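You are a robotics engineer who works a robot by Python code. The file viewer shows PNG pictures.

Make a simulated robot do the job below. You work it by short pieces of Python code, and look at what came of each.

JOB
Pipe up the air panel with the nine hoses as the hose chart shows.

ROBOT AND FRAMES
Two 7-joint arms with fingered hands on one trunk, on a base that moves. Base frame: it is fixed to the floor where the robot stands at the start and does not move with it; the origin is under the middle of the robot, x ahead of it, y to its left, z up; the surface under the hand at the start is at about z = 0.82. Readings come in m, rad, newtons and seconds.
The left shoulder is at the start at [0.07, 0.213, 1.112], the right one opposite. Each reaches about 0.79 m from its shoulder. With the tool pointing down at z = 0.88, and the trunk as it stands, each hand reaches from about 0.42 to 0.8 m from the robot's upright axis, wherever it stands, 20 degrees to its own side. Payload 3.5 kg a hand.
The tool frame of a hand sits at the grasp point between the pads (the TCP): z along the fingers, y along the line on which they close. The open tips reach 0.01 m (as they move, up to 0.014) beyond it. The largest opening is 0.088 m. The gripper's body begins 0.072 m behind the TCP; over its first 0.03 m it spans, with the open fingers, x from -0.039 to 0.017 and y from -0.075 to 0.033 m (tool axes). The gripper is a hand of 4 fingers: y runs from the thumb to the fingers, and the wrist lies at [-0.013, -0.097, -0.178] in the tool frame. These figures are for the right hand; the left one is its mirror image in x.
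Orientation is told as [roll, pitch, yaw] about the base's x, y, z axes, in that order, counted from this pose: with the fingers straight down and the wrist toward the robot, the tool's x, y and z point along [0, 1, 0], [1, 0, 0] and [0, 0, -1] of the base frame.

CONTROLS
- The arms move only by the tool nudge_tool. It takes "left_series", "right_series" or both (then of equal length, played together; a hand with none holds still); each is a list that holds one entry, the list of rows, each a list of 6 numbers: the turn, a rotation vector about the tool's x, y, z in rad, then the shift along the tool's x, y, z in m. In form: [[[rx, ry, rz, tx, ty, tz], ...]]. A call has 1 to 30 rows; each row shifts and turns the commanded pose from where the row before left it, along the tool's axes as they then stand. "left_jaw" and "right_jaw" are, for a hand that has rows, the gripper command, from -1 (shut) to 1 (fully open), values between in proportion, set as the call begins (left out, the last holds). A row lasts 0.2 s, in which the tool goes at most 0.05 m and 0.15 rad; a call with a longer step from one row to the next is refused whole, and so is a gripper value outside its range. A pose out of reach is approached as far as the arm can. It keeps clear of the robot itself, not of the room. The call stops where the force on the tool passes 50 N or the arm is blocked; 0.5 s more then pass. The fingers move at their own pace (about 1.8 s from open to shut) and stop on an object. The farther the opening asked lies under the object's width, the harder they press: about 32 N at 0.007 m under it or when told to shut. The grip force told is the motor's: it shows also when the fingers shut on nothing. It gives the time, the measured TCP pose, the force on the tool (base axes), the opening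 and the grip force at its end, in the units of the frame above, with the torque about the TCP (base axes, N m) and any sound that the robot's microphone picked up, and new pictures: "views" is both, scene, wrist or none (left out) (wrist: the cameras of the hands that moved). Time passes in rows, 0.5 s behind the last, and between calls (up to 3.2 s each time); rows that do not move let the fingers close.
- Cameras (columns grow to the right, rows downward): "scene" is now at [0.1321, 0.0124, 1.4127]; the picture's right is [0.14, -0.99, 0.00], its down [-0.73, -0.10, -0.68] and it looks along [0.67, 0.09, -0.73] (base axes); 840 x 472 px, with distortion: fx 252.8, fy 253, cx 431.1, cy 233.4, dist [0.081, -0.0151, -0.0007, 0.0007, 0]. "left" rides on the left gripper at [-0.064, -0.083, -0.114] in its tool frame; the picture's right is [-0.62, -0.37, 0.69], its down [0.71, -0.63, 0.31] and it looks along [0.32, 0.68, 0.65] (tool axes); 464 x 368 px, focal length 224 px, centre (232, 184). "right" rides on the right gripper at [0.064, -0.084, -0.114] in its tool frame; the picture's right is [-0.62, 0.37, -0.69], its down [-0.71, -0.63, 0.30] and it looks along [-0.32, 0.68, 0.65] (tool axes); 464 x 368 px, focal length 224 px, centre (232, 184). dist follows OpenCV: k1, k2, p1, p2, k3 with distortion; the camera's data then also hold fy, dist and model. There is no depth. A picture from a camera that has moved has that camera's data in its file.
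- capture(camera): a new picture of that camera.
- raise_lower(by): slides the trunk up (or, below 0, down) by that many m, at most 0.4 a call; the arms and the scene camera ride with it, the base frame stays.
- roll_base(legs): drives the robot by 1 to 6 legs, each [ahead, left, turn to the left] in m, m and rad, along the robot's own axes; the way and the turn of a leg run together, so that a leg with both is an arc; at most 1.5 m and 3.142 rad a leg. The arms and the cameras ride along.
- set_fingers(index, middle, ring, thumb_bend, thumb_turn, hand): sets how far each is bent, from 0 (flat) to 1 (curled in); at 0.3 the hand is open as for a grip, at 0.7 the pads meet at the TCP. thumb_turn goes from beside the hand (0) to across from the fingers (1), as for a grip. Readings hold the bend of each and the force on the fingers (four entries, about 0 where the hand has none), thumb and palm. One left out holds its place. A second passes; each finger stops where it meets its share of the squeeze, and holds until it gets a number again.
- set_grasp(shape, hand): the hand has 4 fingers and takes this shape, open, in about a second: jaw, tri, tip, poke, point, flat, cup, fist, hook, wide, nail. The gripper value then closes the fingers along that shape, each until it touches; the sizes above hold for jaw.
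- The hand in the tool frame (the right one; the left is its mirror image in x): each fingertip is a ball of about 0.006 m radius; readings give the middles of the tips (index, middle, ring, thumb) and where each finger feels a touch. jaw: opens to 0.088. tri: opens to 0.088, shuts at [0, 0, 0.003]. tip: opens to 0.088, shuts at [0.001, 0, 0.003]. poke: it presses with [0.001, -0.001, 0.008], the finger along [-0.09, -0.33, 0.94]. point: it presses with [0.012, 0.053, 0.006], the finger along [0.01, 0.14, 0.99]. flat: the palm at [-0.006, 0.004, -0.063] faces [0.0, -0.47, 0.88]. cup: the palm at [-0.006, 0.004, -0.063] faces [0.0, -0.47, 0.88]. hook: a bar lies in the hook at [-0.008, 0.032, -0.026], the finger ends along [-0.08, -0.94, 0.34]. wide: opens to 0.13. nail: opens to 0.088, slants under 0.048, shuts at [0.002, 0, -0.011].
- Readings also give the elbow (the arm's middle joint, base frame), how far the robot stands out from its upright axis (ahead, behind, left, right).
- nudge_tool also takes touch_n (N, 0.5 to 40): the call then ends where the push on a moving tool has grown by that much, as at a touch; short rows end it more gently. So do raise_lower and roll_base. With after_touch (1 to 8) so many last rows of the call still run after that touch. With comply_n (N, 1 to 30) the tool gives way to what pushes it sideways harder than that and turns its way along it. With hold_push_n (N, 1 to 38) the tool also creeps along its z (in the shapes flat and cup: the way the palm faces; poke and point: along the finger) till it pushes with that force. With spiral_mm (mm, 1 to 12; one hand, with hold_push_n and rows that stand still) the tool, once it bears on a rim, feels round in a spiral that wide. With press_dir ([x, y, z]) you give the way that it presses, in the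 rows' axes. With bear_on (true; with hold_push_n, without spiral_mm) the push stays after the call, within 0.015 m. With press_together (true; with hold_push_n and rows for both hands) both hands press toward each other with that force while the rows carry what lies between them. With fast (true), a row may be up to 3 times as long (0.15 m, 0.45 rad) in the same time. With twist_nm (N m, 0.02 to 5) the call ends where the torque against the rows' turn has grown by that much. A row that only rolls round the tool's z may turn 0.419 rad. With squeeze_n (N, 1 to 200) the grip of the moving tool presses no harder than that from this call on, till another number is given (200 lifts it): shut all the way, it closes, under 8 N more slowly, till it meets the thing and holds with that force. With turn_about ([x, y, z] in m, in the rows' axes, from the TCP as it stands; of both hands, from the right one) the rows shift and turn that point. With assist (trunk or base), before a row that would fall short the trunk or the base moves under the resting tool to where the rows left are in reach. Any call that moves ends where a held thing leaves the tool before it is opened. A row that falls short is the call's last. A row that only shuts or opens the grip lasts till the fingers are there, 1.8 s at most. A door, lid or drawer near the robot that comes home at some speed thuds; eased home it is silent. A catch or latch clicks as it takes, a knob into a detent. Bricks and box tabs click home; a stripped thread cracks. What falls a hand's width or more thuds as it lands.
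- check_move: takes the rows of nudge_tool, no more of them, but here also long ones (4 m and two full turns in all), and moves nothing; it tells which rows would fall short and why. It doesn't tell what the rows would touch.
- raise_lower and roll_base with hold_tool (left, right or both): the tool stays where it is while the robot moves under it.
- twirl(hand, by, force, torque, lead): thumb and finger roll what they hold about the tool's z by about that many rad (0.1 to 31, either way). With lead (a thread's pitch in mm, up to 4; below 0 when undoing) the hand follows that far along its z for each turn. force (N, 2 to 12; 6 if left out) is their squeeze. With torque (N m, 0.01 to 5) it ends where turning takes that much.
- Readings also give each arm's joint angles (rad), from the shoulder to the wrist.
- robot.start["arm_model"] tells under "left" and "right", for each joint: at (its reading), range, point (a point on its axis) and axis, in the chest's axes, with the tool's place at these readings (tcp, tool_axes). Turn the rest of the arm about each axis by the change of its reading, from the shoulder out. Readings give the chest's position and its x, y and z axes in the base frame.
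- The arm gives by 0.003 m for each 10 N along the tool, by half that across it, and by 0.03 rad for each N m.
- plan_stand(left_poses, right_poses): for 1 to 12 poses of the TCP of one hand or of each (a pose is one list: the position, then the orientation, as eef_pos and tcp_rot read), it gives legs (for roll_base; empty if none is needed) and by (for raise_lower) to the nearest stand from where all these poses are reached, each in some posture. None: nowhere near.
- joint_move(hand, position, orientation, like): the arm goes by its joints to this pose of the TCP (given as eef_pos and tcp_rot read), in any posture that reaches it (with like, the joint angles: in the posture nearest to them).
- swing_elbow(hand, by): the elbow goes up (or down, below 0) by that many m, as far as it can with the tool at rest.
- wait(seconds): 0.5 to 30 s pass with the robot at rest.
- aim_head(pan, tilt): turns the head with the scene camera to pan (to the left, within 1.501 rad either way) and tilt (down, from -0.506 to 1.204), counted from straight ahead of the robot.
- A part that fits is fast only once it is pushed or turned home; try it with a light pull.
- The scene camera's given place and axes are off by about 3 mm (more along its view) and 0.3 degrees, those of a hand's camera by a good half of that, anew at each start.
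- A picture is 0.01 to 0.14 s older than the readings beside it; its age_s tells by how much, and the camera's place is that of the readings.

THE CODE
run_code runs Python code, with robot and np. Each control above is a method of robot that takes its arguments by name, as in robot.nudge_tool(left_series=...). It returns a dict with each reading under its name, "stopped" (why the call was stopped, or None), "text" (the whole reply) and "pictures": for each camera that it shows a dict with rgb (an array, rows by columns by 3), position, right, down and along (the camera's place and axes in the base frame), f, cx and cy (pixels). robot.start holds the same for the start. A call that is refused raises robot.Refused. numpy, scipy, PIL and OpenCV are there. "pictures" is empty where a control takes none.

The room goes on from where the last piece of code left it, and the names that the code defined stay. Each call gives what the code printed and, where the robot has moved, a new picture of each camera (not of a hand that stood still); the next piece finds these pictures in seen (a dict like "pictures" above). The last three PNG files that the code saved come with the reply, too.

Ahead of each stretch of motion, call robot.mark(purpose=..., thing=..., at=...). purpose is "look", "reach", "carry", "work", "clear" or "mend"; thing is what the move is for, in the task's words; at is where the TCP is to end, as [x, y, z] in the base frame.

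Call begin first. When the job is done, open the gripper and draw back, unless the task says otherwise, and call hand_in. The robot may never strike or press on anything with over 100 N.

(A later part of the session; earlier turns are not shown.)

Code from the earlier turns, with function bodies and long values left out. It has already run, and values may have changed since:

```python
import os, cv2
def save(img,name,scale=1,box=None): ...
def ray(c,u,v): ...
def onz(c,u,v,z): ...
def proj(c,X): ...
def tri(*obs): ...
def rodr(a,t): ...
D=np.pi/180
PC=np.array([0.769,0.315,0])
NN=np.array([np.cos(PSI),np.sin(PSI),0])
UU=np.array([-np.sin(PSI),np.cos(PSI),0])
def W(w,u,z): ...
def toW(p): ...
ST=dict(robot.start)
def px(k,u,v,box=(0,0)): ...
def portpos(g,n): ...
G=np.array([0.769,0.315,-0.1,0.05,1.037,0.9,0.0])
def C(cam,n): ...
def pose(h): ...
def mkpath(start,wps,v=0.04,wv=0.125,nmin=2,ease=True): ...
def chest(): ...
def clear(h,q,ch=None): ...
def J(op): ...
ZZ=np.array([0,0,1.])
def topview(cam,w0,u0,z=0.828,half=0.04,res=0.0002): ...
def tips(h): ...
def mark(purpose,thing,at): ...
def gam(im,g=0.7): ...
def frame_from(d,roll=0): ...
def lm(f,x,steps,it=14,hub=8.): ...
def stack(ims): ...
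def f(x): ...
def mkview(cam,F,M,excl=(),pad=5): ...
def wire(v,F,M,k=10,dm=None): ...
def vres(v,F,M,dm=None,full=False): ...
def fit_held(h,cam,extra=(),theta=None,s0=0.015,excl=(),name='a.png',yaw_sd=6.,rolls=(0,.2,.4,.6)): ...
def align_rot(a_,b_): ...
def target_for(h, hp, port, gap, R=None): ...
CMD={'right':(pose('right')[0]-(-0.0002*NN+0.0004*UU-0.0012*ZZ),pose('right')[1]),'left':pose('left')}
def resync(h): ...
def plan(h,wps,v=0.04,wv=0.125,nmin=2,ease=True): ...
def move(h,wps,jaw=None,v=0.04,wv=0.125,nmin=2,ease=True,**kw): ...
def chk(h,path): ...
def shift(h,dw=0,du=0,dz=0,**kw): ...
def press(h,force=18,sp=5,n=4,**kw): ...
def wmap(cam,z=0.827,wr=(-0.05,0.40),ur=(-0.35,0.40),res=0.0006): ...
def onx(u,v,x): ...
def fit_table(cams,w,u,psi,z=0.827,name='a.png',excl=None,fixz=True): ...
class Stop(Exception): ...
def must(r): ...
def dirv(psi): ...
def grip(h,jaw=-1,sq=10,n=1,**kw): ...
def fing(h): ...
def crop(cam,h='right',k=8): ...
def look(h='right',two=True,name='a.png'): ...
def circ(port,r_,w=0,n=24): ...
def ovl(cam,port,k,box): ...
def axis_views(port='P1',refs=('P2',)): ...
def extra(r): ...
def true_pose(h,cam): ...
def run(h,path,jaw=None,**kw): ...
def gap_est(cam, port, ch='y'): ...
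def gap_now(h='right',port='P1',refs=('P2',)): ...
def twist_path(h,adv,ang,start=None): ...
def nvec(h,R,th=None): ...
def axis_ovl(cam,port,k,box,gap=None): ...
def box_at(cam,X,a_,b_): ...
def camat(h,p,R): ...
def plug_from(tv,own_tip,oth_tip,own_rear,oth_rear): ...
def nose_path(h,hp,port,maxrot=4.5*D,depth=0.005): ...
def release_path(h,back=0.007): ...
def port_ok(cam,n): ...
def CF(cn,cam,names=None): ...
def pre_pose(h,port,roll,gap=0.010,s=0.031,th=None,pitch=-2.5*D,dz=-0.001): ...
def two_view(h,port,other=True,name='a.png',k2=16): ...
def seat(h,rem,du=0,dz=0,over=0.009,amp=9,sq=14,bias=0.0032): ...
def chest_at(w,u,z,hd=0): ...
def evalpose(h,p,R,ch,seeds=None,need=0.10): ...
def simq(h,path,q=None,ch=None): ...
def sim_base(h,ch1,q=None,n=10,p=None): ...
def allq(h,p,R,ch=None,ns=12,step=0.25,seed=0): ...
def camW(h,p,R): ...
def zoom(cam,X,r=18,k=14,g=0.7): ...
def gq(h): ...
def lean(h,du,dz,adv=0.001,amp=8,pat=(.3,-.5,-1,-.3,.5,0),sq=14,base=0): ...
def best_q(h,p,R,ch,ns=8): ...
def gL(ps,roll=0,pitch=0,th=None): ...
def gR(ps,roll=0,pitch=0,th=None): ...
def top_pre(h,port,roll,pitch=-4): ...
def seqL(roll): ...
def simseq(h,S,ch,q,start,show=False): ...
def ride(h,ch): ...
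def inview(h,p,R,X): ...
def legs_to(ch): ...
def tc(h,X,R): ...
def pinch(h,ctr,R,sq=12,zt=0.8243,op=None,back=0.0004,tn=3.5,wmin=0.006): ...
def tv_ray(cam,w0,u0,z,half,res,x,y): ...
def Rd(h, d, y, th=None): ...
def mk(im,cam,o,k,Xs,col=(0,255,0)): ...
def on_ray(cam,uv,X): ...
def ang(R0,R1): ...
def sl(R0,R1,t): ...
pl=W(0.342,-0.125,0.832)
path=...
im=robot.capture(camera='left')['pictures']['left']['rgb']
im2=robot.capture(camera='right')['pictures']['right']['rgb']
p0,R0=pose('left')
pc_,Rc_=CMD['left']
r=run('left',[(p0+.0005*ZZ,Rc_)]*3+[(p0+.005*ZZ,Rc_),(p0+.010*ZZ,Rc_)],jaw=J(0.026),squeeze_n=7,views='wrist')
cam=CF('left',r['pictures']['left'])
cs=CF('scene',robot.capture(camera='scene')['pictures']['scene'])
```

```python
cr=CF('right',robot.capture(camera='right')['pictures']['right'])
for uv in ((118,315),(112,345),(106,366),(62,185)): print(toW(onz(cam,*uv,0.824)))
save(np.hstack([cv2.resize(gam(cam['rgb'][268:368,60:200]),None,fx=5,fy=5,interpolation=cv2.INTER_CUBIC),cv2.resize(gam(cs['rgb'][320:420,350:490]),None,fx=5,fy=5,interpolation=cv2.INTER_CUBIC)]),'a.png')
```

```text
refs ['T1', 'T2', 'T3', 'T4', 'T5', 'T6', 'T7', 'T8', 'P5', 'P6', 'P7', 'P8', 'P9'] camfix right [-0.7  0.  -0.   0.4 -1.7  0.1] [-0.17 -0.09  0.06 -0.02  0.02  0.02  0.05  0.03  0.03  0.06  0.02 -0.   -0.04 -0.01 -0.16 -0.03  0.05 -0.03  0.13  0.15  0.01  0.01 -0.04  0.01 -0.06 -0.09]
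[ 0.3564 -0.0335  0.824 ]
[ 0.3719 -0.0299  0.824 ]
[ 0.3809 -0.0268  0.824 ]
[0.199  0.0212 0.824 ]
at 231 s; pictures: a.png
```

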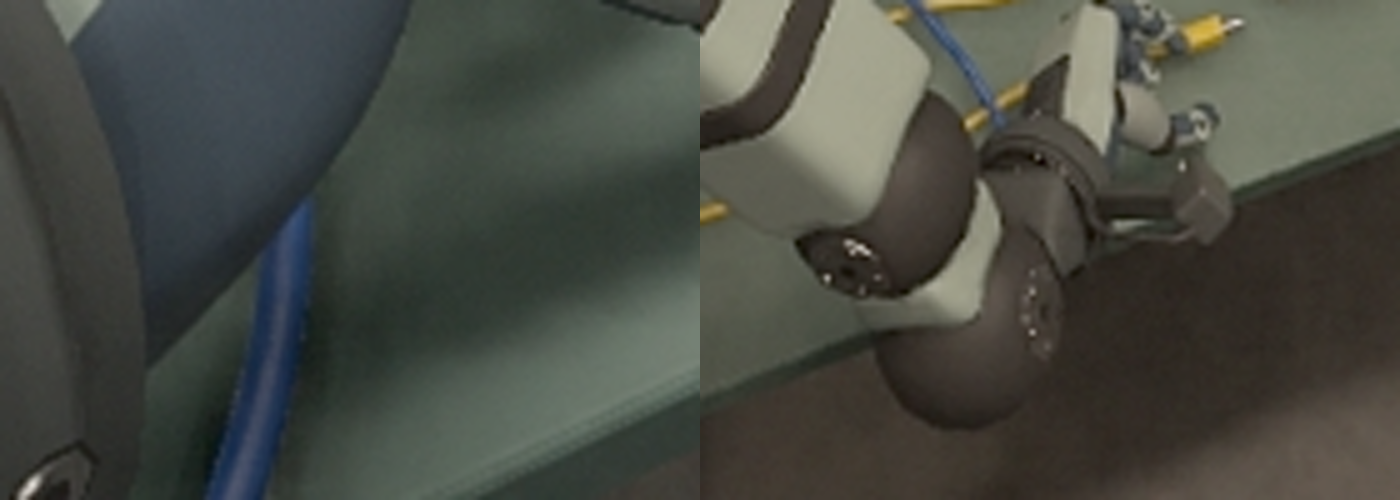

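```python
xe=W(0.415,-0.014,0.80);p0,R0=CMD['left'];ppT,RpT=pre_pose('left','T2',-50*D,gap=0.011,pitch=-5*D,dz=0.0)
for ps_ in (-135,-155,-175):
  for pit in (-70,-88):
    R=gL(ps_,0,pit);pgx=tc('left',xe,R);ph_=pgx-0.05*R[:,2]+0.01*ZZ
    path=plan('left',[(p0+.015*ZZ+.01*UU,R0),(ph_,R),(pgx,R)]);q,m,c_,e=simq('left',path)
    path2=mkpath((pgx,R),[(pgx+.05*ZZ,R),(W(.34,-.03,.93),gL(-120,0,-25)),(W(.2,.05,1.02),gL(-65,-25)),(W(.085,.135,1.033),gL(-8,-48,-4)),(ppT,RpT)])
    print(ps_,pit,np.round(q,2),m,e,len(path),simq('left',path2,q)[1:],len(path2),np.round(camW('left',pgx,R),2),np.round(toW(pgx+R@np.array([.013,-.097,-.178])),2))
print(ST['stands out'])
```

```text
-135 -70 [ 1.44 -0.38  0.62  2.01  1.45  0.76  0.78] 0.02 0.109 15 (0.02, 0.329, 0.1) 29 [ 0.55 -0.03  0.88] [0.53 0.01 0.97]
-135 -88 [ 0.85  0.13  1.1   1.94  0.18  1.99 -1.82] 0.02 0.047 17 (0.02, 0.334, 0.085) 31 [ 0.56 -0.04  0.84] [ 0.57 -0.03  0.94]
-155 -70 [ 1.44 -0.38  0.58  2.11  1.45  1.1   0.49] 0.02 0.139 17 (0.02, 0.333, 0.085) 30 [0.55 0.02 0.88] [0.52 0.04 0.97]
-155 -88 [ 0.75  0.23  1.3   2.03  1.09  1.9  -1.37] 0.02 0.014 18 (0.02, 0.334, 0.084) 32 [0.57 0.01 0.84] [0.56 0.02 0.94]
-175 -70 [ 1.25  0.36  0.6   2.22 -0.69  1.11 -2.59] 0.02 0.006 18 (0.06, 0.346, 0.0) 32 [0.53 0.06 0.88] [0.49 0.08 0.97]
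-175 -88 [ 1.28 -0.04  0.68  2.15  0.82  1.65 -1.12] 0.15 0.0 20 (0.02, 0.334, 0.092) 34 [0.55 0.06 0.84] [0.54 0.07 0.94]
[0.736, 0.265, 0.27, 0.388]
at 231 s; pictures: none, as the robot has not moved
```

```python
o0,Rc0=chest();res=[]
for st in [(0.76,0.035,1.22),(0.76,0.09,1.22),(0.76,0.14,1.22),(0.79,0.06,1.22),(0.74,0.12,1.22),(0.76,0.07,1.26)]:
  ch=(W(*st),Rc0);start=ride('left',ch)
  pr=ride('right',ch);qr=np.array(ST['right_joint angles']);print(st,'right rides',np.round(toW(pr[0]),2),[float(x) for x in clear('right',qr,ch)],'hold',sim_base('right',ch)[1:])
  for ps_,pit in ((-150,-75),(-170,-75),(-170,-88),(-150,-88)):
    R=gL(ps_,0,pit);pgx=tc('left',xe,R);ph_=pgx-0.05*R[:,2]+0.01*ZZ
    path=mkpath(start,[(start[0]+.015*ZZ,start[1]),(ph_,R),(pgx,R)]);q,m,c_,e=simq('left',path,None,ch)
    path2=mkpath((pgx,R),[(pgx+.05*ZZ,R),(W(.34,-.03,.93),gL(-120,0,-25)),(W(.2,.05,1.02),gL(-65,-25)),(W(.085,.135,1.033),gL(-8,-48,-4)),(ppT,RpT)])
    print('   ',ps_,pit,np.round(q,2),m,e,simq('left',path2,q,ch)[1:])
```

```text
(0.76, 0.035, 1.22) right rides [ 0.12 -0.23  1.14] [0.395, 0.221, 0.175, 0.065, 0.171] hold (0.16, 0.164, 0.023)
    -150 -75 [ 1.49 -0.38  0.63  2.    1.45  1.07  0.19] 0.02 0.058 (0.02, 0.345, 0.015)
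    -170 -75 [ 1.74 -0.38  0.27  2.15  0.11  1.22 -0.93] 0.02 0.001 (0.07, 0.346, 0.0)
    -170 -88 [ 1.25 -0.03  0.81  2.02  1.45  1.56 -0.56] 0.02 0.0 (0.02, 0.346, 0.022)
    -150 -88 [ 1.31 -0.38  0.4   1.88  1.45  0.78  0.7 ] 0.02 0.212 (0.02, 0.345, 0.185)
(0.76, 0.09, 1.22) right rides [ 0.12 -0.17  1.14] [0.395, 0.221, 0.175, 0.07, 0.171] hold (0.04, 0.163, 0.039)
    -150 -75 [ 1.46 -0.37  0.78  1.84  1.36  1.01 -0.11] 0.02 0.032 (0.02, 0.345, 0.0)
    -170 -75 [ 1.71 -0.38  0.49  2.01  0.47  1.09 -0.77] 0.02 0.0 (0.06, 0.346, 0.0)
    -170 -88 [ 1.35 -0.24  0.77  1.89  1.24  1.37 -0.64] 0.02 0.004 (0.02, 0.289, 0.112)
    -150 -88 [ 1.33 -0.38  0.62  1.66  1.45  0.92  0.22] 0.02 0.167 (0.02, 0.34, 0.125)
(0.76, 0.14, 1.22) right rides [ 0.12 -0.12  1.14] [0.395, 0.221, 0.175, 0.093, 0.172] hold (0.16, 0.162, 0.057)
    -150 -75 [ 1.39 -0.37  0.91  1.65  1.29  1.   -0.37] 0.02 0.029 (0.02, 0.345, 0.0)
    -170 -75 [ 1.65 -0.38  0.62  1.86  0.58  0.98 -0.82] 0.02 0.0 (0.05, 0.346, 0.0)
    -170 -88 [ 1.41 -0.38  0.75  1.75  1.09  1.22 -0.72] 0.02 0.072 (0.02, 0.346, 0.001)
    -150 -88 [ 1.13 -0.38  1.    1.39  1.45  1.22 -0.3 ] 0.02 0.145 (0.02, 0.314, 0.081)
(0.79, 0.06, 1.22) right rides [ 0.15 -0.2   1.14] [0.421, 0.239, 0.187, 0.058, 0.187] hold (0.16, 0.163, 0.054)
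    -150 -75 [ 1.59 -0.34  0.64  1.92  1.12  1.01 -0.16] 0.02 0.0 (0.08, 0.345, 0.0)
    -170 -75 [ 1.77 -0.38  0.28  2.04  0.08  1.09 -0.95] 0.02 0.0 (0.05, 0.346, 0.0)
    -170 -88 [ 1.54 -0.38  0.5   1.96  1.03  1.29 -0.46] 0.02 0.012 (0.1, 0.346, 0.0)
    -150 -88 [ 1.4  -0.38  0.59  1.75  1.45  0.97  0.16] 0.02 0.126 (0.02, 0.345, 0.078)
(0.74, 0.12, 1.22) right rides [ 0.1  -0.14  1.14] [0.378, 0.21, 0.17, 0.09, 0.162] hold (0.16, 0.162, 0.034)
    -150 -75 [ 1.36 -0.38  0.88  1.73  1.45  1.03 -0.15] 0.02 0.062 (0.02, 0.345, 0.028)
    -170 -75 [ 1.62 -0.38  0.64  1.94  0.7   1.07 -0.71] 0.02 0.0 (0.06, 0.346, 0.0)
    -170 -88 [ 1.23 -0.22  0.91  1.81  1.29  1.41 -0.78] 0.02 0.0 (0.02, 0.314, 0.037)
    -150 -88 [ 1.25 -0.38  0.7   1.54  1.45  0.94  0.15] 0.02 0.191 (0.02, 0.332, 0.148)
(0.76, 0.07, 1.26) right rides [ 0.12 -0.19  1.18] [0.416, 0.255, 0.214, 0.103, 0.206] hold (0.16, 0.164, 0.033)
    -150 -75 [ 1.39 -0.38  0.63  1.78  1.21  1.07 -0.15] 0.02 0.026 (0.04, 0.345, 0.0)
    -170 -75 [ 1.59 -0.38  0.32  1.94  0.22  1.15 -0.93] 0.02 0.0 (0.06, 0.346, 0.0)
    -170 -88 [ 1.34 -0.38  0.5   1.81  1.08  1.35 -0.51] 0.02 0.001 (0.02, 0.346, 0.0)
    -150 -88 [ 1.16 -0.38  0.61  1.54  1.45  1.1   0.09] 0.02 0.183 (0.02, 0.345, 0.123)
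at 231 s; pictures: none, as the robot has not moved
```

```python
for st in [tuple(toW(o0)),(0.745,0.035,1.22),(0.745,0.0,1.22),(0.745,0.035,1.26)]:
  ch=(W(*st),Rc0);start=ride('left',ch);print(np.round(st,3))
  for ps_,pit in ((-160,-55),(-175,-55),(-190,-55),(-175,-65),(-190,-65)):
    R=gL(ps_,0,pit);pgx=tc('left',xe,R);ph_=pgx-0.04*R[:,2]+0.01*ZZ
    path=mkpath(start,[(start[0]+.02*ZZ+.02*UU,gL(-120,0,-5)),(ph_,R),(pgx,R)]);q,m,c_,e=simq('left',path,None,ch)
    path2=mkpath((pgx,R),[(pgx+.05*ZZ,R),(W(.34,-.03,.93),gL(-130,0,-20)),(W(.2,.05,1.02),gL(-65,-25)),(W(.085,.135,1.033),gL(-8,-48,-4)),(ppT,RpT)])
    print('   ',ps_,pit,np.round(q,2),m,e,simq('left',path2,q,ch)[1:],len(path),len(path2))
```

```text
[0.709 0.035 1.22 ]
    -160 -55 [ 1.79 -0.38  0.24  2.22 -0.15  1.07 -0.79] 0.02 0.0 (0.04, 0.344, 0.0) 16 30
    -175 -55 [ 1.77 -0.37  0.04  2.19 -0.68  0.89 -1.38] 0.02 0.0 (0.03, 0.344, 0.0) 17 31
    -190 -55 [ 1.77 -0.37 -0.06  2.13 -0.85  0.66 -1.64] 0.02 0.0 (0.03, 0.338, 0.0) 19 33
    -175 -65 [ 1.72 -0.38  0.11  2.22 -0.56  1.13 -1.44] 0.02 0.0 (0.03, 0.344, 0.0) 18 32
    -190 -65 [ 1.69 -0.38 -0.07  2.18 -0.95  0.89 -1.89] 0.02 0.0 (0.02, 0.344, 0.0) 20 34
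[0.745 0.035 1.22 ]
    -160 -55 [ 1.83 -0.38  0.14  2.15 -0.32  0.95 -0.87] 0.02 0.0 (0.03, 0.344, 0.0) 16 30
    -175 -55 [ 1.8  -0.36 -0.03  2.11 -0.7   0.77 -1.32] 0.02 0.0 (0.03, 0.344, 0.0) 17 31
    -190 -55 [ 1.79 -0.36 -0.12  2.04 -0.86  0.56 -1.57] 0.02 0.0 (0.03, 0.338, 0.0) 19 33
    -175 -65 [ 1.77 -0.37  0.05  2.15 -0.59  1.01 -1.41] 0.02 0.0 (0.03, 0.344, 0.0) 18 32
    -190 -65 [ 1.74 -0.37 -0.11  2.1  -0.92  0.78 -1.78] 0.02 0.0 (0.02, 0.344, 0.0) 20 34
[0.745 0.    1.22 ]
    -160 -55 [ 1.78 -0.36 -0.06  2.2  -0.66  0.99 -1.13] 0.02 0.0 (0.04, 0.344, 0.0) 16 30
    -175 -55 [ 1.74 -0.36 -0.2   2.15 -0.96  0.78 -1.5 ] 0.02 0.0 (0.03, 0.344, 0.0) 17 31
    -190 -55 [ 1.74 -0.36 -0.28  2.08 -1.06  0.56 -1.7 ] 0.02 0.0 (0.02, 0.338, 0.0) 19 33
    -175 -65 [ 1.68 -0.37 -0.17  2.19 -1.01  1.02 -1.7 ] 0.02 0.0 (0.02, 0.344, 0.0) 18 32
    -190 -65 [ 1.65 -0.38 -0.3   2.14 -1.19  0.78 -1.96] 0.02 0.0 (0.02, 0.344, 0.0) 20 34
[0.745 0.035 1.26 ]
    -160 -55 [ 1.68 -0.38  0.08  2.02 -0.33  0.96 -0.89] 0.02 0.0 (0.02, 0.344, 0.0) 16 30
    -175 -55 [ 1.66 -0.36 -0.06  1.98 -0.69  0.78 -1.32] 0.02 0.0 (0.03, 0.344, 0.0) 17 31
    -190 -55 [ 1.65 -0.36 -0.15  1.91 -0.84  0.57 -1.56] 0.02 0.0 (0.03, 0.338, 0.0) 19 33
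    -175 -65 [ 1.62 -0.37  0.    2.02 -0.59  1.01 -1.41] 0.02 0.0 (0.03, 0.344, 0.0) 18 32
    -190 -65 [ 1.6  -0.36 -0.14  1.96 -0.89  0.8  -1.76] 0.02 0.0 (0.02, 0.344, 0.0) 20 34
at 231 s; pictures: none, as the robot has not moved
```

```python
R=gL(-172,0,-60);pgx=tc('left',xe,R);ph_=pgx-0.045*R[:,2]+0.012*ZZ
path=plan('left',[(p0+.015*ZZ+.025*UU,gL(-118,0,-8)),(ph_,R)],wv=.135);c=chk('left',path+[(pgx-0.02*R[:,2],R),(pgx,R)]);print(len(path),toW(ph_))
assert 'every row' in c['text']
mark('mend','dangling plug of the blue hose from port 4',pgx)
r=must(run('left',path,views='wrist'))
c3=C(r['pictures']['left'],'left');cs=CF('scene',robot.capture(camera='scene')['pictures']['scene'])
b,ob=zoom(c3,xe,60,6,0.6);a,oa=zoom(cs,xe,30,12,0.6)
save(np.hstack([mk(b,c3,ob,6,[xe]),mk(a,cs,oa,12,[xe])]),'a.png')
```

```text
every row is in reach
15 [ 0.4277 -0.0166  0.8581]
left W[ 0.4268 -0.0148  0.8578] F[-0.2, 0.7, -0.7] w0.0258 grip0.0 stop=None err [-0.8  1.8 -0.3] 0.010 
   q [ 1.89 -0.18  0.35  2.4  -0.26  1.06 -1.3 ] elb [0.34 0.11 1.29] chart [0.404, 0.377, 0.376, 0.224, 0.364] chestz 1.2207
  refs ['T3', 'T4', 'T5', 'T6', 'T7', 'T8', 'T9', 'P5', 'P6', 'P7', 'P8', 'P9'] camfix scene [-0.   0.   0.  -0.7  0.2  0.1] [ 0.03 -0.03  0.04 -0.07 -0.03 -0.02 -0.07 -0.   -0.09 -0.01 -0.03 -0.05 -0.06  0.01  0.11 -0.04  0.07  0.02 -0.03  0.15  0.03 -0.    0.01  0.1 ]
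at 234 s; pictures: scene, left, a.png
```

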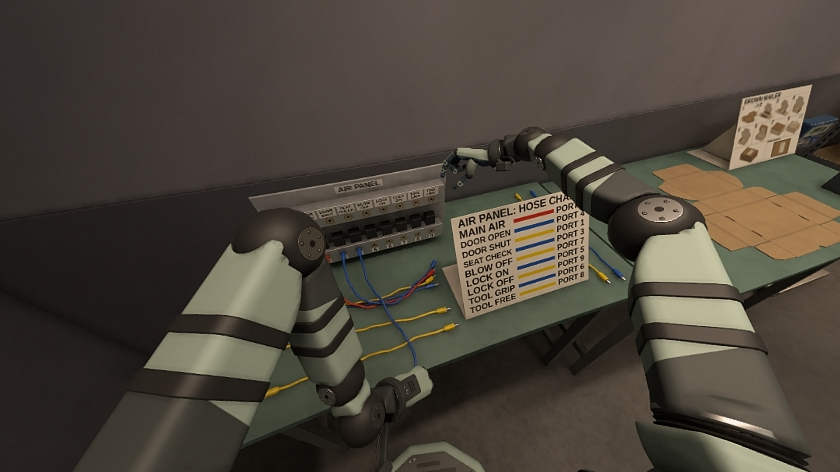

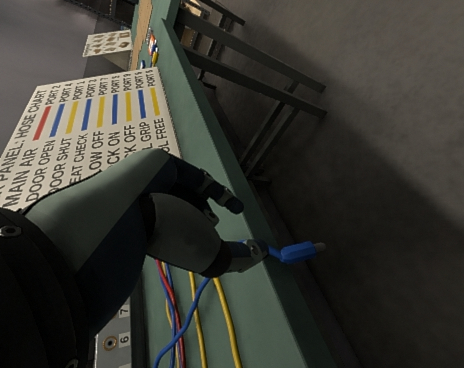

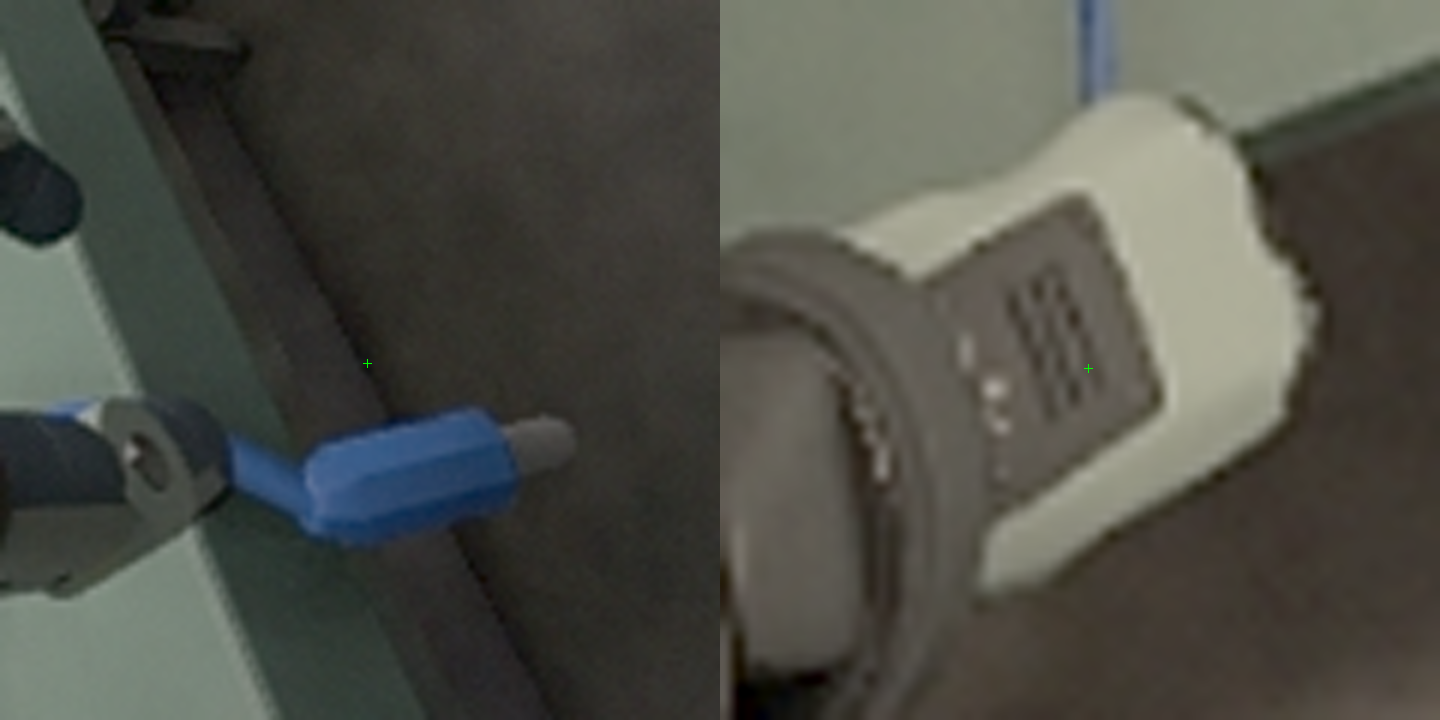

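```python
uvJ=px(6,318,497,ob);uvT=px(6,572,441,ob);uvF=px(6,490,458,ob)
dJ=ray(c3,*uvJ);dJ=dJ[1] if isinstance(dJ,tuple) else dJ;dJ/=np.linalg.norm(dJ)
print(toW(c3['position']))
for s in (0.16,0.17,0.18,0.19,0.2):
    Jx=c3['position']+s*dJ;Tx=Jx-0.0445*ZZ;Mx=Jx-0.018*ZZ
    v=Mx-c3['position'];n=np.cross(v,ZZ);n/=np.linalg.norm(n);e=proj(c3,np.array([Mx+.00735*n,Mx-.00735*n]))
    print(s,toW(Jx),'tip px',np.round((proj(c3,np.array([Tx]))[0]-np.array(ob)+.5)*6),'width px %.0f'%(6*np.linalg.norm(e[0]-e[1])),'plane res %.4f'%(toW(Jx)[1]-(-0.024+0.32*(toW(Jx)[0]-0.389))))
```

```text
[0.5325 0.0585 0.9491]
0.16 [0.4289 0.0113 0.8367] tip px [567. 472.] width px 132 plane res 0.0226
0.17 [0.4224 0.0084 0.8297] tip px [555. 473.] width px 125 plane res 0.0217
0.18 [0.4159 0.0054 0.8227] tip px [543. 474.] width px 118 plane res 0.0208
0.19 [0.4094 0.0025 0.8156] tip px [533. 475.] width px 112 plane res 0.0199
0.2 [ 0.403  -0.0005  0.8086] tip px [523. 476.] width px 107 plane res 0.0191
at 234 s; pictures: none, as the robot has not moved
```

```python
def fit_free(cams,F0,d0,excl=None,name='a.png',prior=(.02,.5)):
    excl=excl or [()]*len(cams);M0=frame_from(d0,0)
    def unp(x):
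        d=d0+x[3]*M0[:,1]+x[5]*M0[:,2];d/=np.linalg.norm(d);Q=align_rot(d0,d);return F0+x[:3],rodr(d,x[4])@Q@M0
    x=np.zeros(6);st=np.r_[[2.5e-4]*3,.02,.04,.02]
    def ff(vs): return lambda x:np.concatenate([vres(v,*unp(x)) for v in vs]+[8*np.r_[x[:3]/prior[0],x[3]/prior[1],x[5]/prior[1]]])
    mkv=lambda x,pad:[mkview(c_,*unp(x),e,pad) for c_,e in zip(cams,excl)]
    x,c_=lm(ff(mkv(x,7)),x,st*3,8,hub=30);vs=mkv(x,5);out=[]
    for ro in (0,.26,.52):
        x1=x.copy();x1[4]=ro;out.append(lm(ff(vs),x1,st,14))
    for x,c_ in out: F,M=unp(x);print('  F',toW(F),'d',toW(PC+M[:,0]),'roll %.0f cost %.1f'%(x[4]/D%45,c_))
    x,c_=min(out,key=lambda o:o[1]);F,M=unp(x)
    if name: save(stack([wire(v,F,M,max(4,min(16,500//v['m'].shape[1]))) for v in vs]),name)
    return F,M
dT=ray(c3,*uvT);dT=dT[1] if isinstance(dT,tuple) else dT;dT/=np.linalg.norm(dT)
Jx=c3['position']+0.185*dJ;b_=(Jx-c3['position'])@dT;cc=np.sum((Jx-c3['position'])**2)-0.0445**2;Tx=c3['position']+dT*(b_+np.sqrt(b_*b_-cc))
d0=(Tx-Jx)/0.0445;print(toW(Jx),toW(Tx),toW(PC+d0))
F,M=fit_free([c3],Jx+0.0305*d0,d0)
```

```text
[0.4127 0.004  0.8192] [0.4212 0.0035 0.7755] [ 0.191  -0.0106 -0.9815]
  F [0.4129 0.0005 0.7854] d [ 0.2572 -0.0262 -0.966 ] roll 10 cost 16.8
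  F [ 0.41   -0.0008  0.7808] d [ 0.3235 -0.0094 -0.9462] roll 9 cost 15.6
  F [ 0.41   -0.0008  0.7808] d [ 0.3315 -0.0065 -0.9434] roll 9 cost 15.6
at 234 s; pictures: a.png
```

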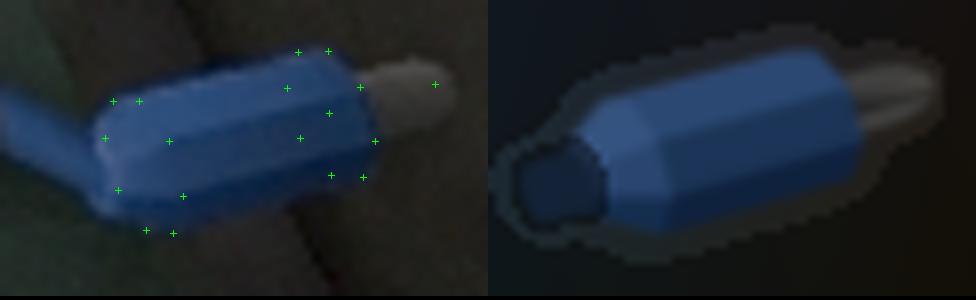

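```python
xe=W(0.412,0.003,0.803);R=gL(-196,0,-62);pgx=tc('left',xe,R);ph_=pgx-0.04*R[:,2]
path=plan('left',[(ph_,R)],wv=.12);c=chk('left',path+[(pgx-0.02*R[:,2],R),(pgx,R)]);print(len(path),toW(ph_),simq('left',path+[(pgx,R)]))
assert 'every row' in c['text']
r=must(run('left',path,jaw=J(0.03),views='wrist'))
c4=C(r['pictures']['left'],'left');print(toW(c4['position']))
b3,o3=zoom(c3,xe,40,9,0.6);b4,o4=zoom(c4,xe,40,9,0.6)
save(np.hstack([mk(b3,c3,o3,9,[xe]),mk(b4,c4,o4,9,[xe])]),'a.png')
```

```text
every row is in reach
5 [0.4247 0.0058 0.8439] (array([ 1.7025, -0.007 ,  0.1152,  2.1849, -0.6965,  0.627 , -2.0962]), 0.13, 0.355, 0.0)
left W[0.4237 0.0062 0.8429] F[1.3, -1.2, -0.6] w0.0290 grip0.0 stop=None err [-1.   0.4 -1. ] 0.005 
   q [ 1.81  0.02  0.13  2.34 -0.7   0.67 -2.14] elb [0.31 0.16 1.26] chart [0.429, 0.407, 0.377, 0.238, 0.381] chestz 1.2206
[0.4928 0.1161 0.9315]
at 235 s; pictures: scene, left, a.png
```

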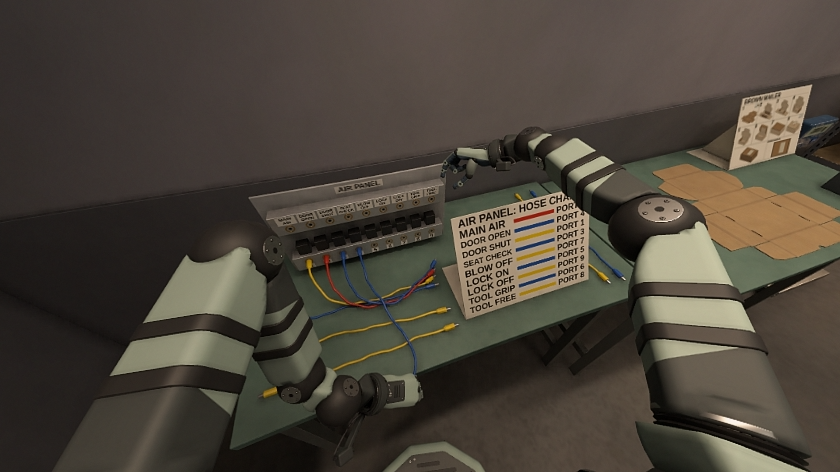

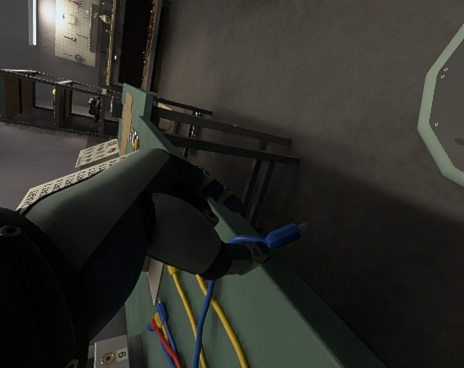

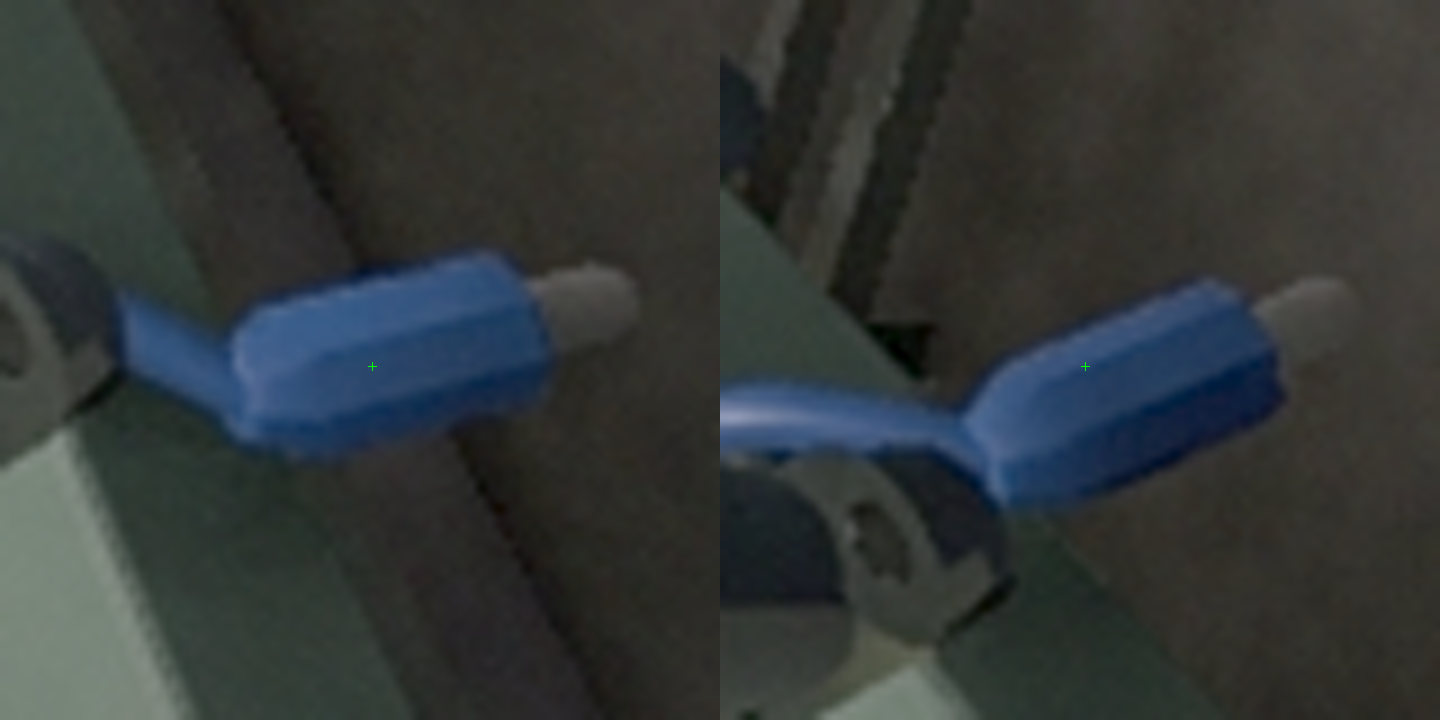

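```python
Pp=[]
for a_,b_ in (((262,398),(278,448)),((630,298),(626,300)),((395,353),(408,395))):
    X,e=tri((c3,*px(9,*a_,o3)),(c4,*px(9,*b_,o4)));Pp.append(X);print(toW(X),e)
d_=Pp[1]-Pp[0];print(np.linalg.norm(d_));d_/=np.linalg.norm(d_);print(toW(PC+d_))
F,M=fit_free([c3,c4],Pp[0]+0.0305*d_,d_,excl=[(),[[(230,252),(268,248),(275,275),(230,285)]]])
```

```text
[0.4016 0.0002 0.8069] [0.0001, 0.0001]
[0.4165 0.0007 0.7683] [0.0, 0.0]
[ 0.4056 -0.0011  0.7913] [0.0001, 0.0001]
0.041271964666334836
[ 0.3598  0.0129 -0.9329]
  F [ 0.4097 -0.0011  0.7798] d [ 0.3711  0.0017 -0.9286] roll 4 cost 14.2
  F [ 0.4097 -0.0011  0.7798] d [ 0.3713  0.0024 -0.9285] roll 4 cost 14.2
  F [ 0.4097 -0.0011  0.7799] d [ 0.3657 -0.0031 -0.9307] roll 4 cost 14.3
at 235 s; pictures: a.png
```

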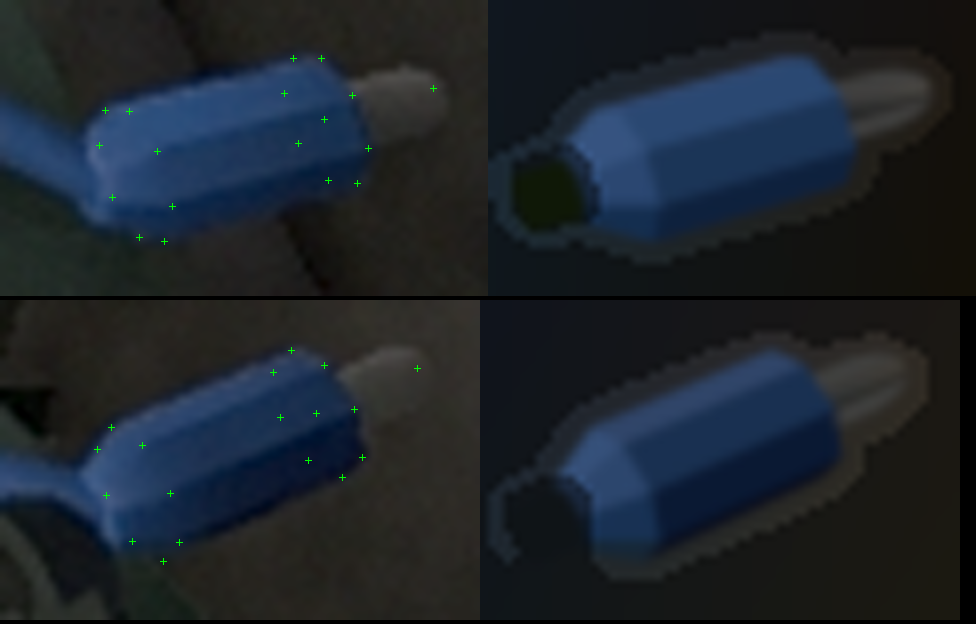

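```python
xp=W(0.4046,-0.0005,0.795);R=gL(-186,0,-66);pgx=tc('left',xp,R)
path=plan('left',[(pgx-0.025*R[:,2],R),(pgx,R)],v=0.01,wv=.08);c=chk('left',path);assert 'every row' in c['text']
r=must(run('left',path,jaw=J(0.026),touch_n=4,views='wrist'));print(toW(tips('left')))
c5=C(r['pictures']['left'],'left');b5,o5=zoom(c5,xp,40,9,0.6);save(mk(b5,c5,o5,9,[xp,F,F+0.014*M[:,0]]),'a.png')
```

```text
every row is in reach
left W[ 0.4048 -0.0005  0.7953] F[-0.1, 0.4, -0.3] w0.0249 grip0.1 stop=None err [-0.6  0.7 -2.5] 0.007 
   q [ 1.6   0.02  0.16  2.19 -0.75  0.86 -2.14] elb [0.3  0.16 1.2 ] chart [0.406, 0.393, 0.361, 0.224, 0.356] chestz 1.2206
[[ 0.4061 -0.0195  0.7936]
 [ 0.4125  0.0032  0.8338]
 [ 0.4026  0.0053  0.8452]
 [ 0.4015  0.019   0.7927]]
at 238 s; pictures: scene, left, a.png
```

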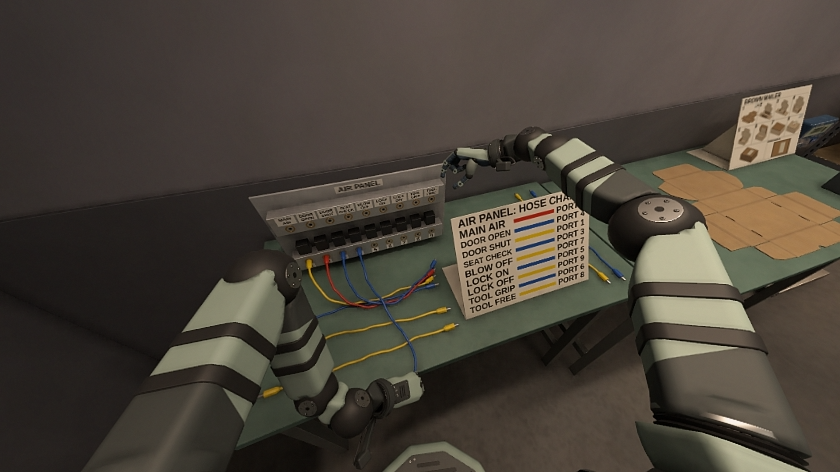

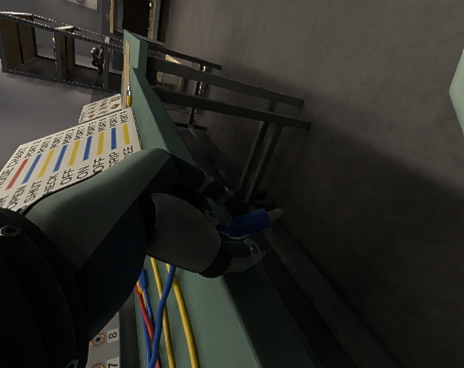

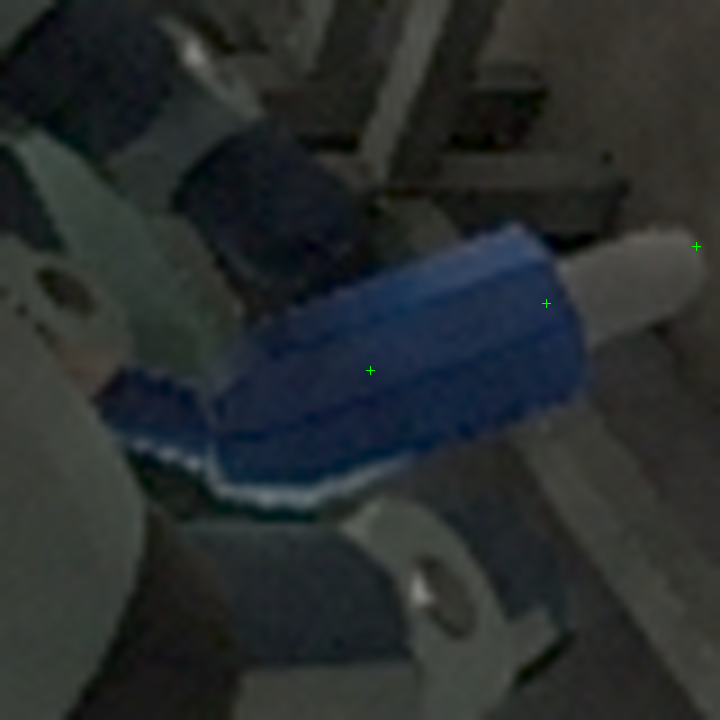

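```python
p0,R0=CMD['left'];p1=p0+0.0022*ZZ-0.0002*NN
r=run('left',[(p1,R0)]*5,jaw=-1,squeeze_n=7,views='wrist');fing('left');gq('left');print(toW(tips('left')))
save(cv2.resize(gam(r['pictures']['left']['rgb'][170:270,184:324],0.55),None,fx=7,fy=7,interpolation=cv2.INTER_CUBIC),'a.png')
```

```text
left W[ 0.405  -0.0009  0.7979] F[-0.6, -0.4, -0.4] w0.0106 grip3.3 stop=None err [-0.5  0.1 -1.5] 0.005 
   q [ 1.61  0.02  0.16  2.19 -0.74  0.86 -2.13] elb [0.31 0.16 1.2 ] chart [0.406, 0.392, 0.36, 0.223, 0.355] chestz 1.2206
   tips [-0.0002, 0.0115, 0.0031] [-0.0007, -0.0107, 0.0013] ff [5.6, 0.1, 0.0, 0.0, 5.6, 0.1] touch [[0.0006, 0.0085, 0.0043], None, None, [0.0014, -0.0078, 0.0043]] t 239.3
   gq (out,fwd mm) index (1.4, 0.3) thumb (3.6, 0.6) span 16.3 width 0.0106
[[ 0.4053 -0.0125  0.7949]
 [ 0.4143  0.0025  0.8405]
 [ 0.4028  0.0042  0.8518]
 [ 0.404   0.0097  0.7964]]
at 239 s; pictures: scene, left, a.png
```

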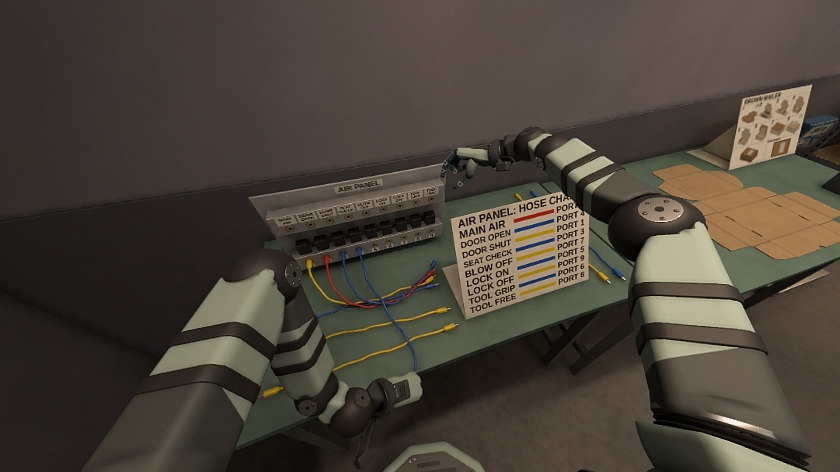

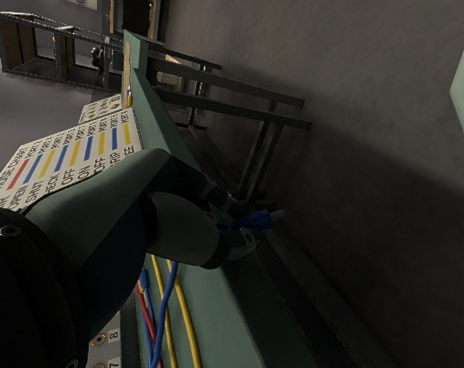

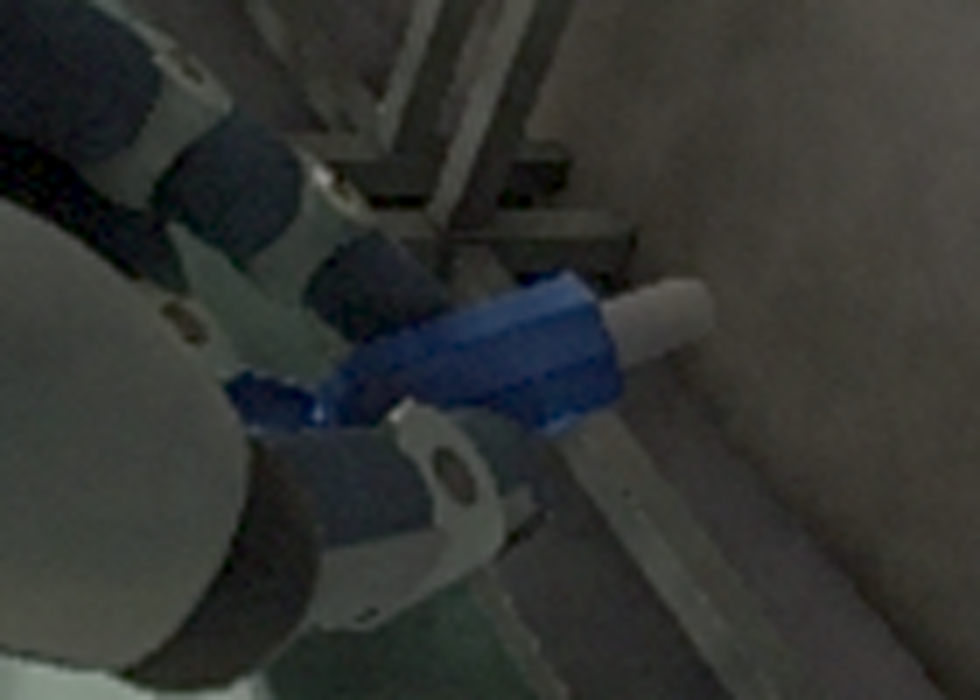

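```python
def tipd(h): t=np.array(ST[h+'_fingertips']);v=t[0]-t[3];return np.round(v*1000,1),round(float(np.linalg.norm(v)*1000),1)
p0,R0=CMD['left'];pp,Rp=pre_pose('left','T2',-50*D,gap=0.011,pitch=-5*D,dz=0.0)
wps=[(p0+.045*ZZ,gL(-178,0,-62)),(W(.35,-.03,.92),gL(-135,0,-25)),(W(.22,.03,1.0),gL(-70,-22)),(W(.085,.135,1.033),gL(-8,-48,-4)),(pp,Rp)]
path=plan('left',wps,v=.04,wv=.135);print(len(path),simq('left',path));c=chk('left',path)
print(np.round([np.linalg.norm(p-(portpos(G,'P4')-.03*NN)) for p,R in path],2))
assert 'every row' in c['text']
mark('carry','blue hose from port 4 to DOOR OPEN',pp)
r=must(run('left',path[:9]));fing('left');gq('left');v,dd=tipd('left');print(v,dd)
assert dd>20.5 and abs(v[0])<4
CMD['left']=path[8]
r=must(run('left',path[9:]));fing('left');gq('left');print(tipd('left'))
tv=two_view('left','T2')
```

```text
30 (array([ 2.3067,  0.3922,  0.3077,  1.6592,  0.4459, -0.1128,  1.9622]), 0.13, 0.34, 0.0)
every row is in reach
[0.38 0.38 0.38 0.37 0.37 0.36 0.35 0.34 0.33 0.32 0.31 0.3  0.29 0.28 0.27 0.26 0.24 0.23 0.22 0.21 0.21 0.2  0.19 0.19 0.19 0.18 0.18 0.18 0.17 0.17]
left W[ 0.3508 -0.0307  0.9194] F[-0.4, -0.3, 0.1] w0.0079 grip4.0 stop=None err [ 0.2 -0.7  0. ] 0.007 
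   q [ 2.14  0.13  0.32  2.29 -0.26  0.55 -0.55] elb [0.34 0.2  1.36] chart [0.509, 0.379, 0.342, 0.19, 0.305] chestz 1.2206
   tips [-0.0002, 0.0115, 0.0031] [0.0, -0.0109, 0.0034] ff [3.3, 0.1, 0.0, 0.0, 3.4, 0.1] touch [[0.0003, 0.0063, 0.0056], None, None, [0.0018, -0.0066, 0.0046]] t 241.7
   gq (out,fwd mm) index (2.1, 1.4) thumb (2.1, -0.5) span 13.0 width 0.0079
[-0.2 22.4 -0.3] 22.4
left W[ 0.2987 -0.0126  0.9601] F[0.9, 0.3, -0.7] w0.0001 grip5.7 stop=stopped in row 6 (left hand): the held thing left the tool; the commanded pose is now the measured one err [ 254.9 -163.2  -69.7] 2.065 
   q [ 2.25  0.26  0.29  2.31 -0.18  0.56  0.01] elb [0.35 0.24 1.38] chart [0.56, 0.405, 0.362, 0.197, 0.286] chestz 1.2206
   >> stopped in row 6 (left hand): the held thing left the tool; the commanded pose is now the measured one
Traceback (most recent call last):
  File "code145", line 12, in <module>
    r=must(run('left',path[9:]));fing('left');gq('left');print(tipd('left'))
  File "code32", line 4, in must
    if r['stopped']: raise Stop(r['stopped'])
                     ^^^^^^^^^^^^^^^^^^^^^^^^
Stop: stopped in row 6 (left hand): the held thing left the tool; the commanded pose is now the measured one
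at 244 s; pictures: scene, left
```

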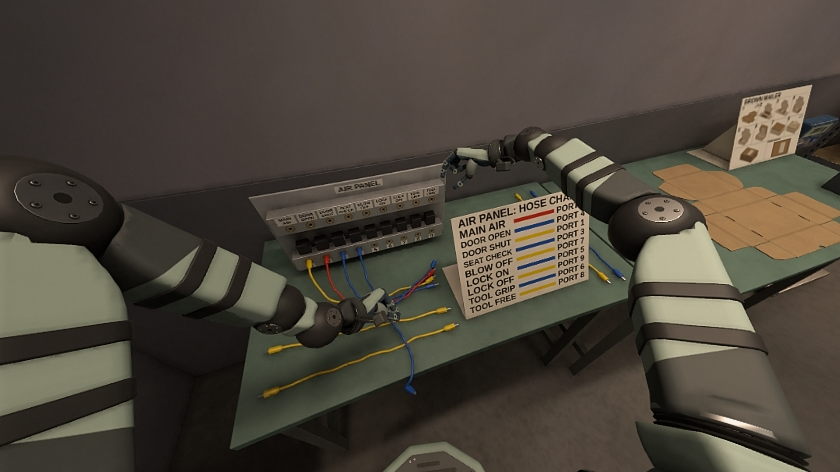

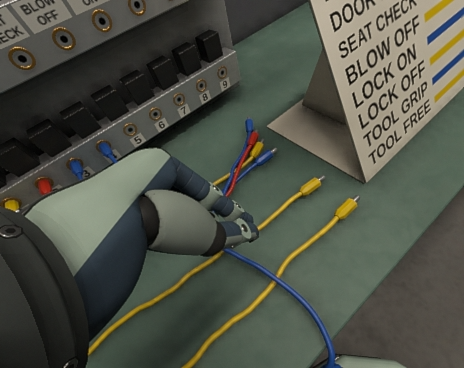

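```python
csA=CF('scene',robot.capture(camera='scene')['pictures']['scene']);clA=CF('left',robot.capture(camera='left')['pictures']['left'])
a,oA=zoom(csA,W(0.41,0.0,0.80),20,18,0.6)
b=cv2.resize(gam(clA['rgb'][288:368,290:370],0.6),None,fx=9,fy=9,interpolation=cv2.INTER_CUBIC)
save(np.hstack([mk(a,csA,oA,18,[W(0.41,0,.80),W(.389,0,.82),W(.389,-0.02,.82)]),b]),'a.png');print(toW(csA['position']))
```

```text
refs ['T1', 'T2', 'T3', 'T4', 'T5', 'T6', 'T7', 'T8', 'T9', 'P5', 'P6', 'P7', 'P8', 'P9'] camfix scene [ 0.   0.1  0.  -0.8  0.1 -0. ] [-0.06  0.06  0.03 -0.   -0.01 -0.05  0.08 -0.09 -0.01 -0.03 -0.07 -0.01 -0.03 -0.01  0.03 -0.05 -0.1   0.02  0.08 -0.01  0.09 -0.   -0.05  0.14  0.09 -0.02
 -0.08  0.11]
  refs ['T4', 'T5', 'T6', 'P5', 'P6', 'P7', 'P8', 'P9'] camfix left [ 0.1  0.7 -0.9 -0.3  0.9 -2.1] [-0.09  0.03 -0.11  0.01 -0.14 -0.07  0.18  0.11  0.16  0.1   0.1   0.04  0.09 -0.   -0.01 -0.06]
[ 0.5837 -0.0011  1.5196]
at 247 s; pictures: a.png
```

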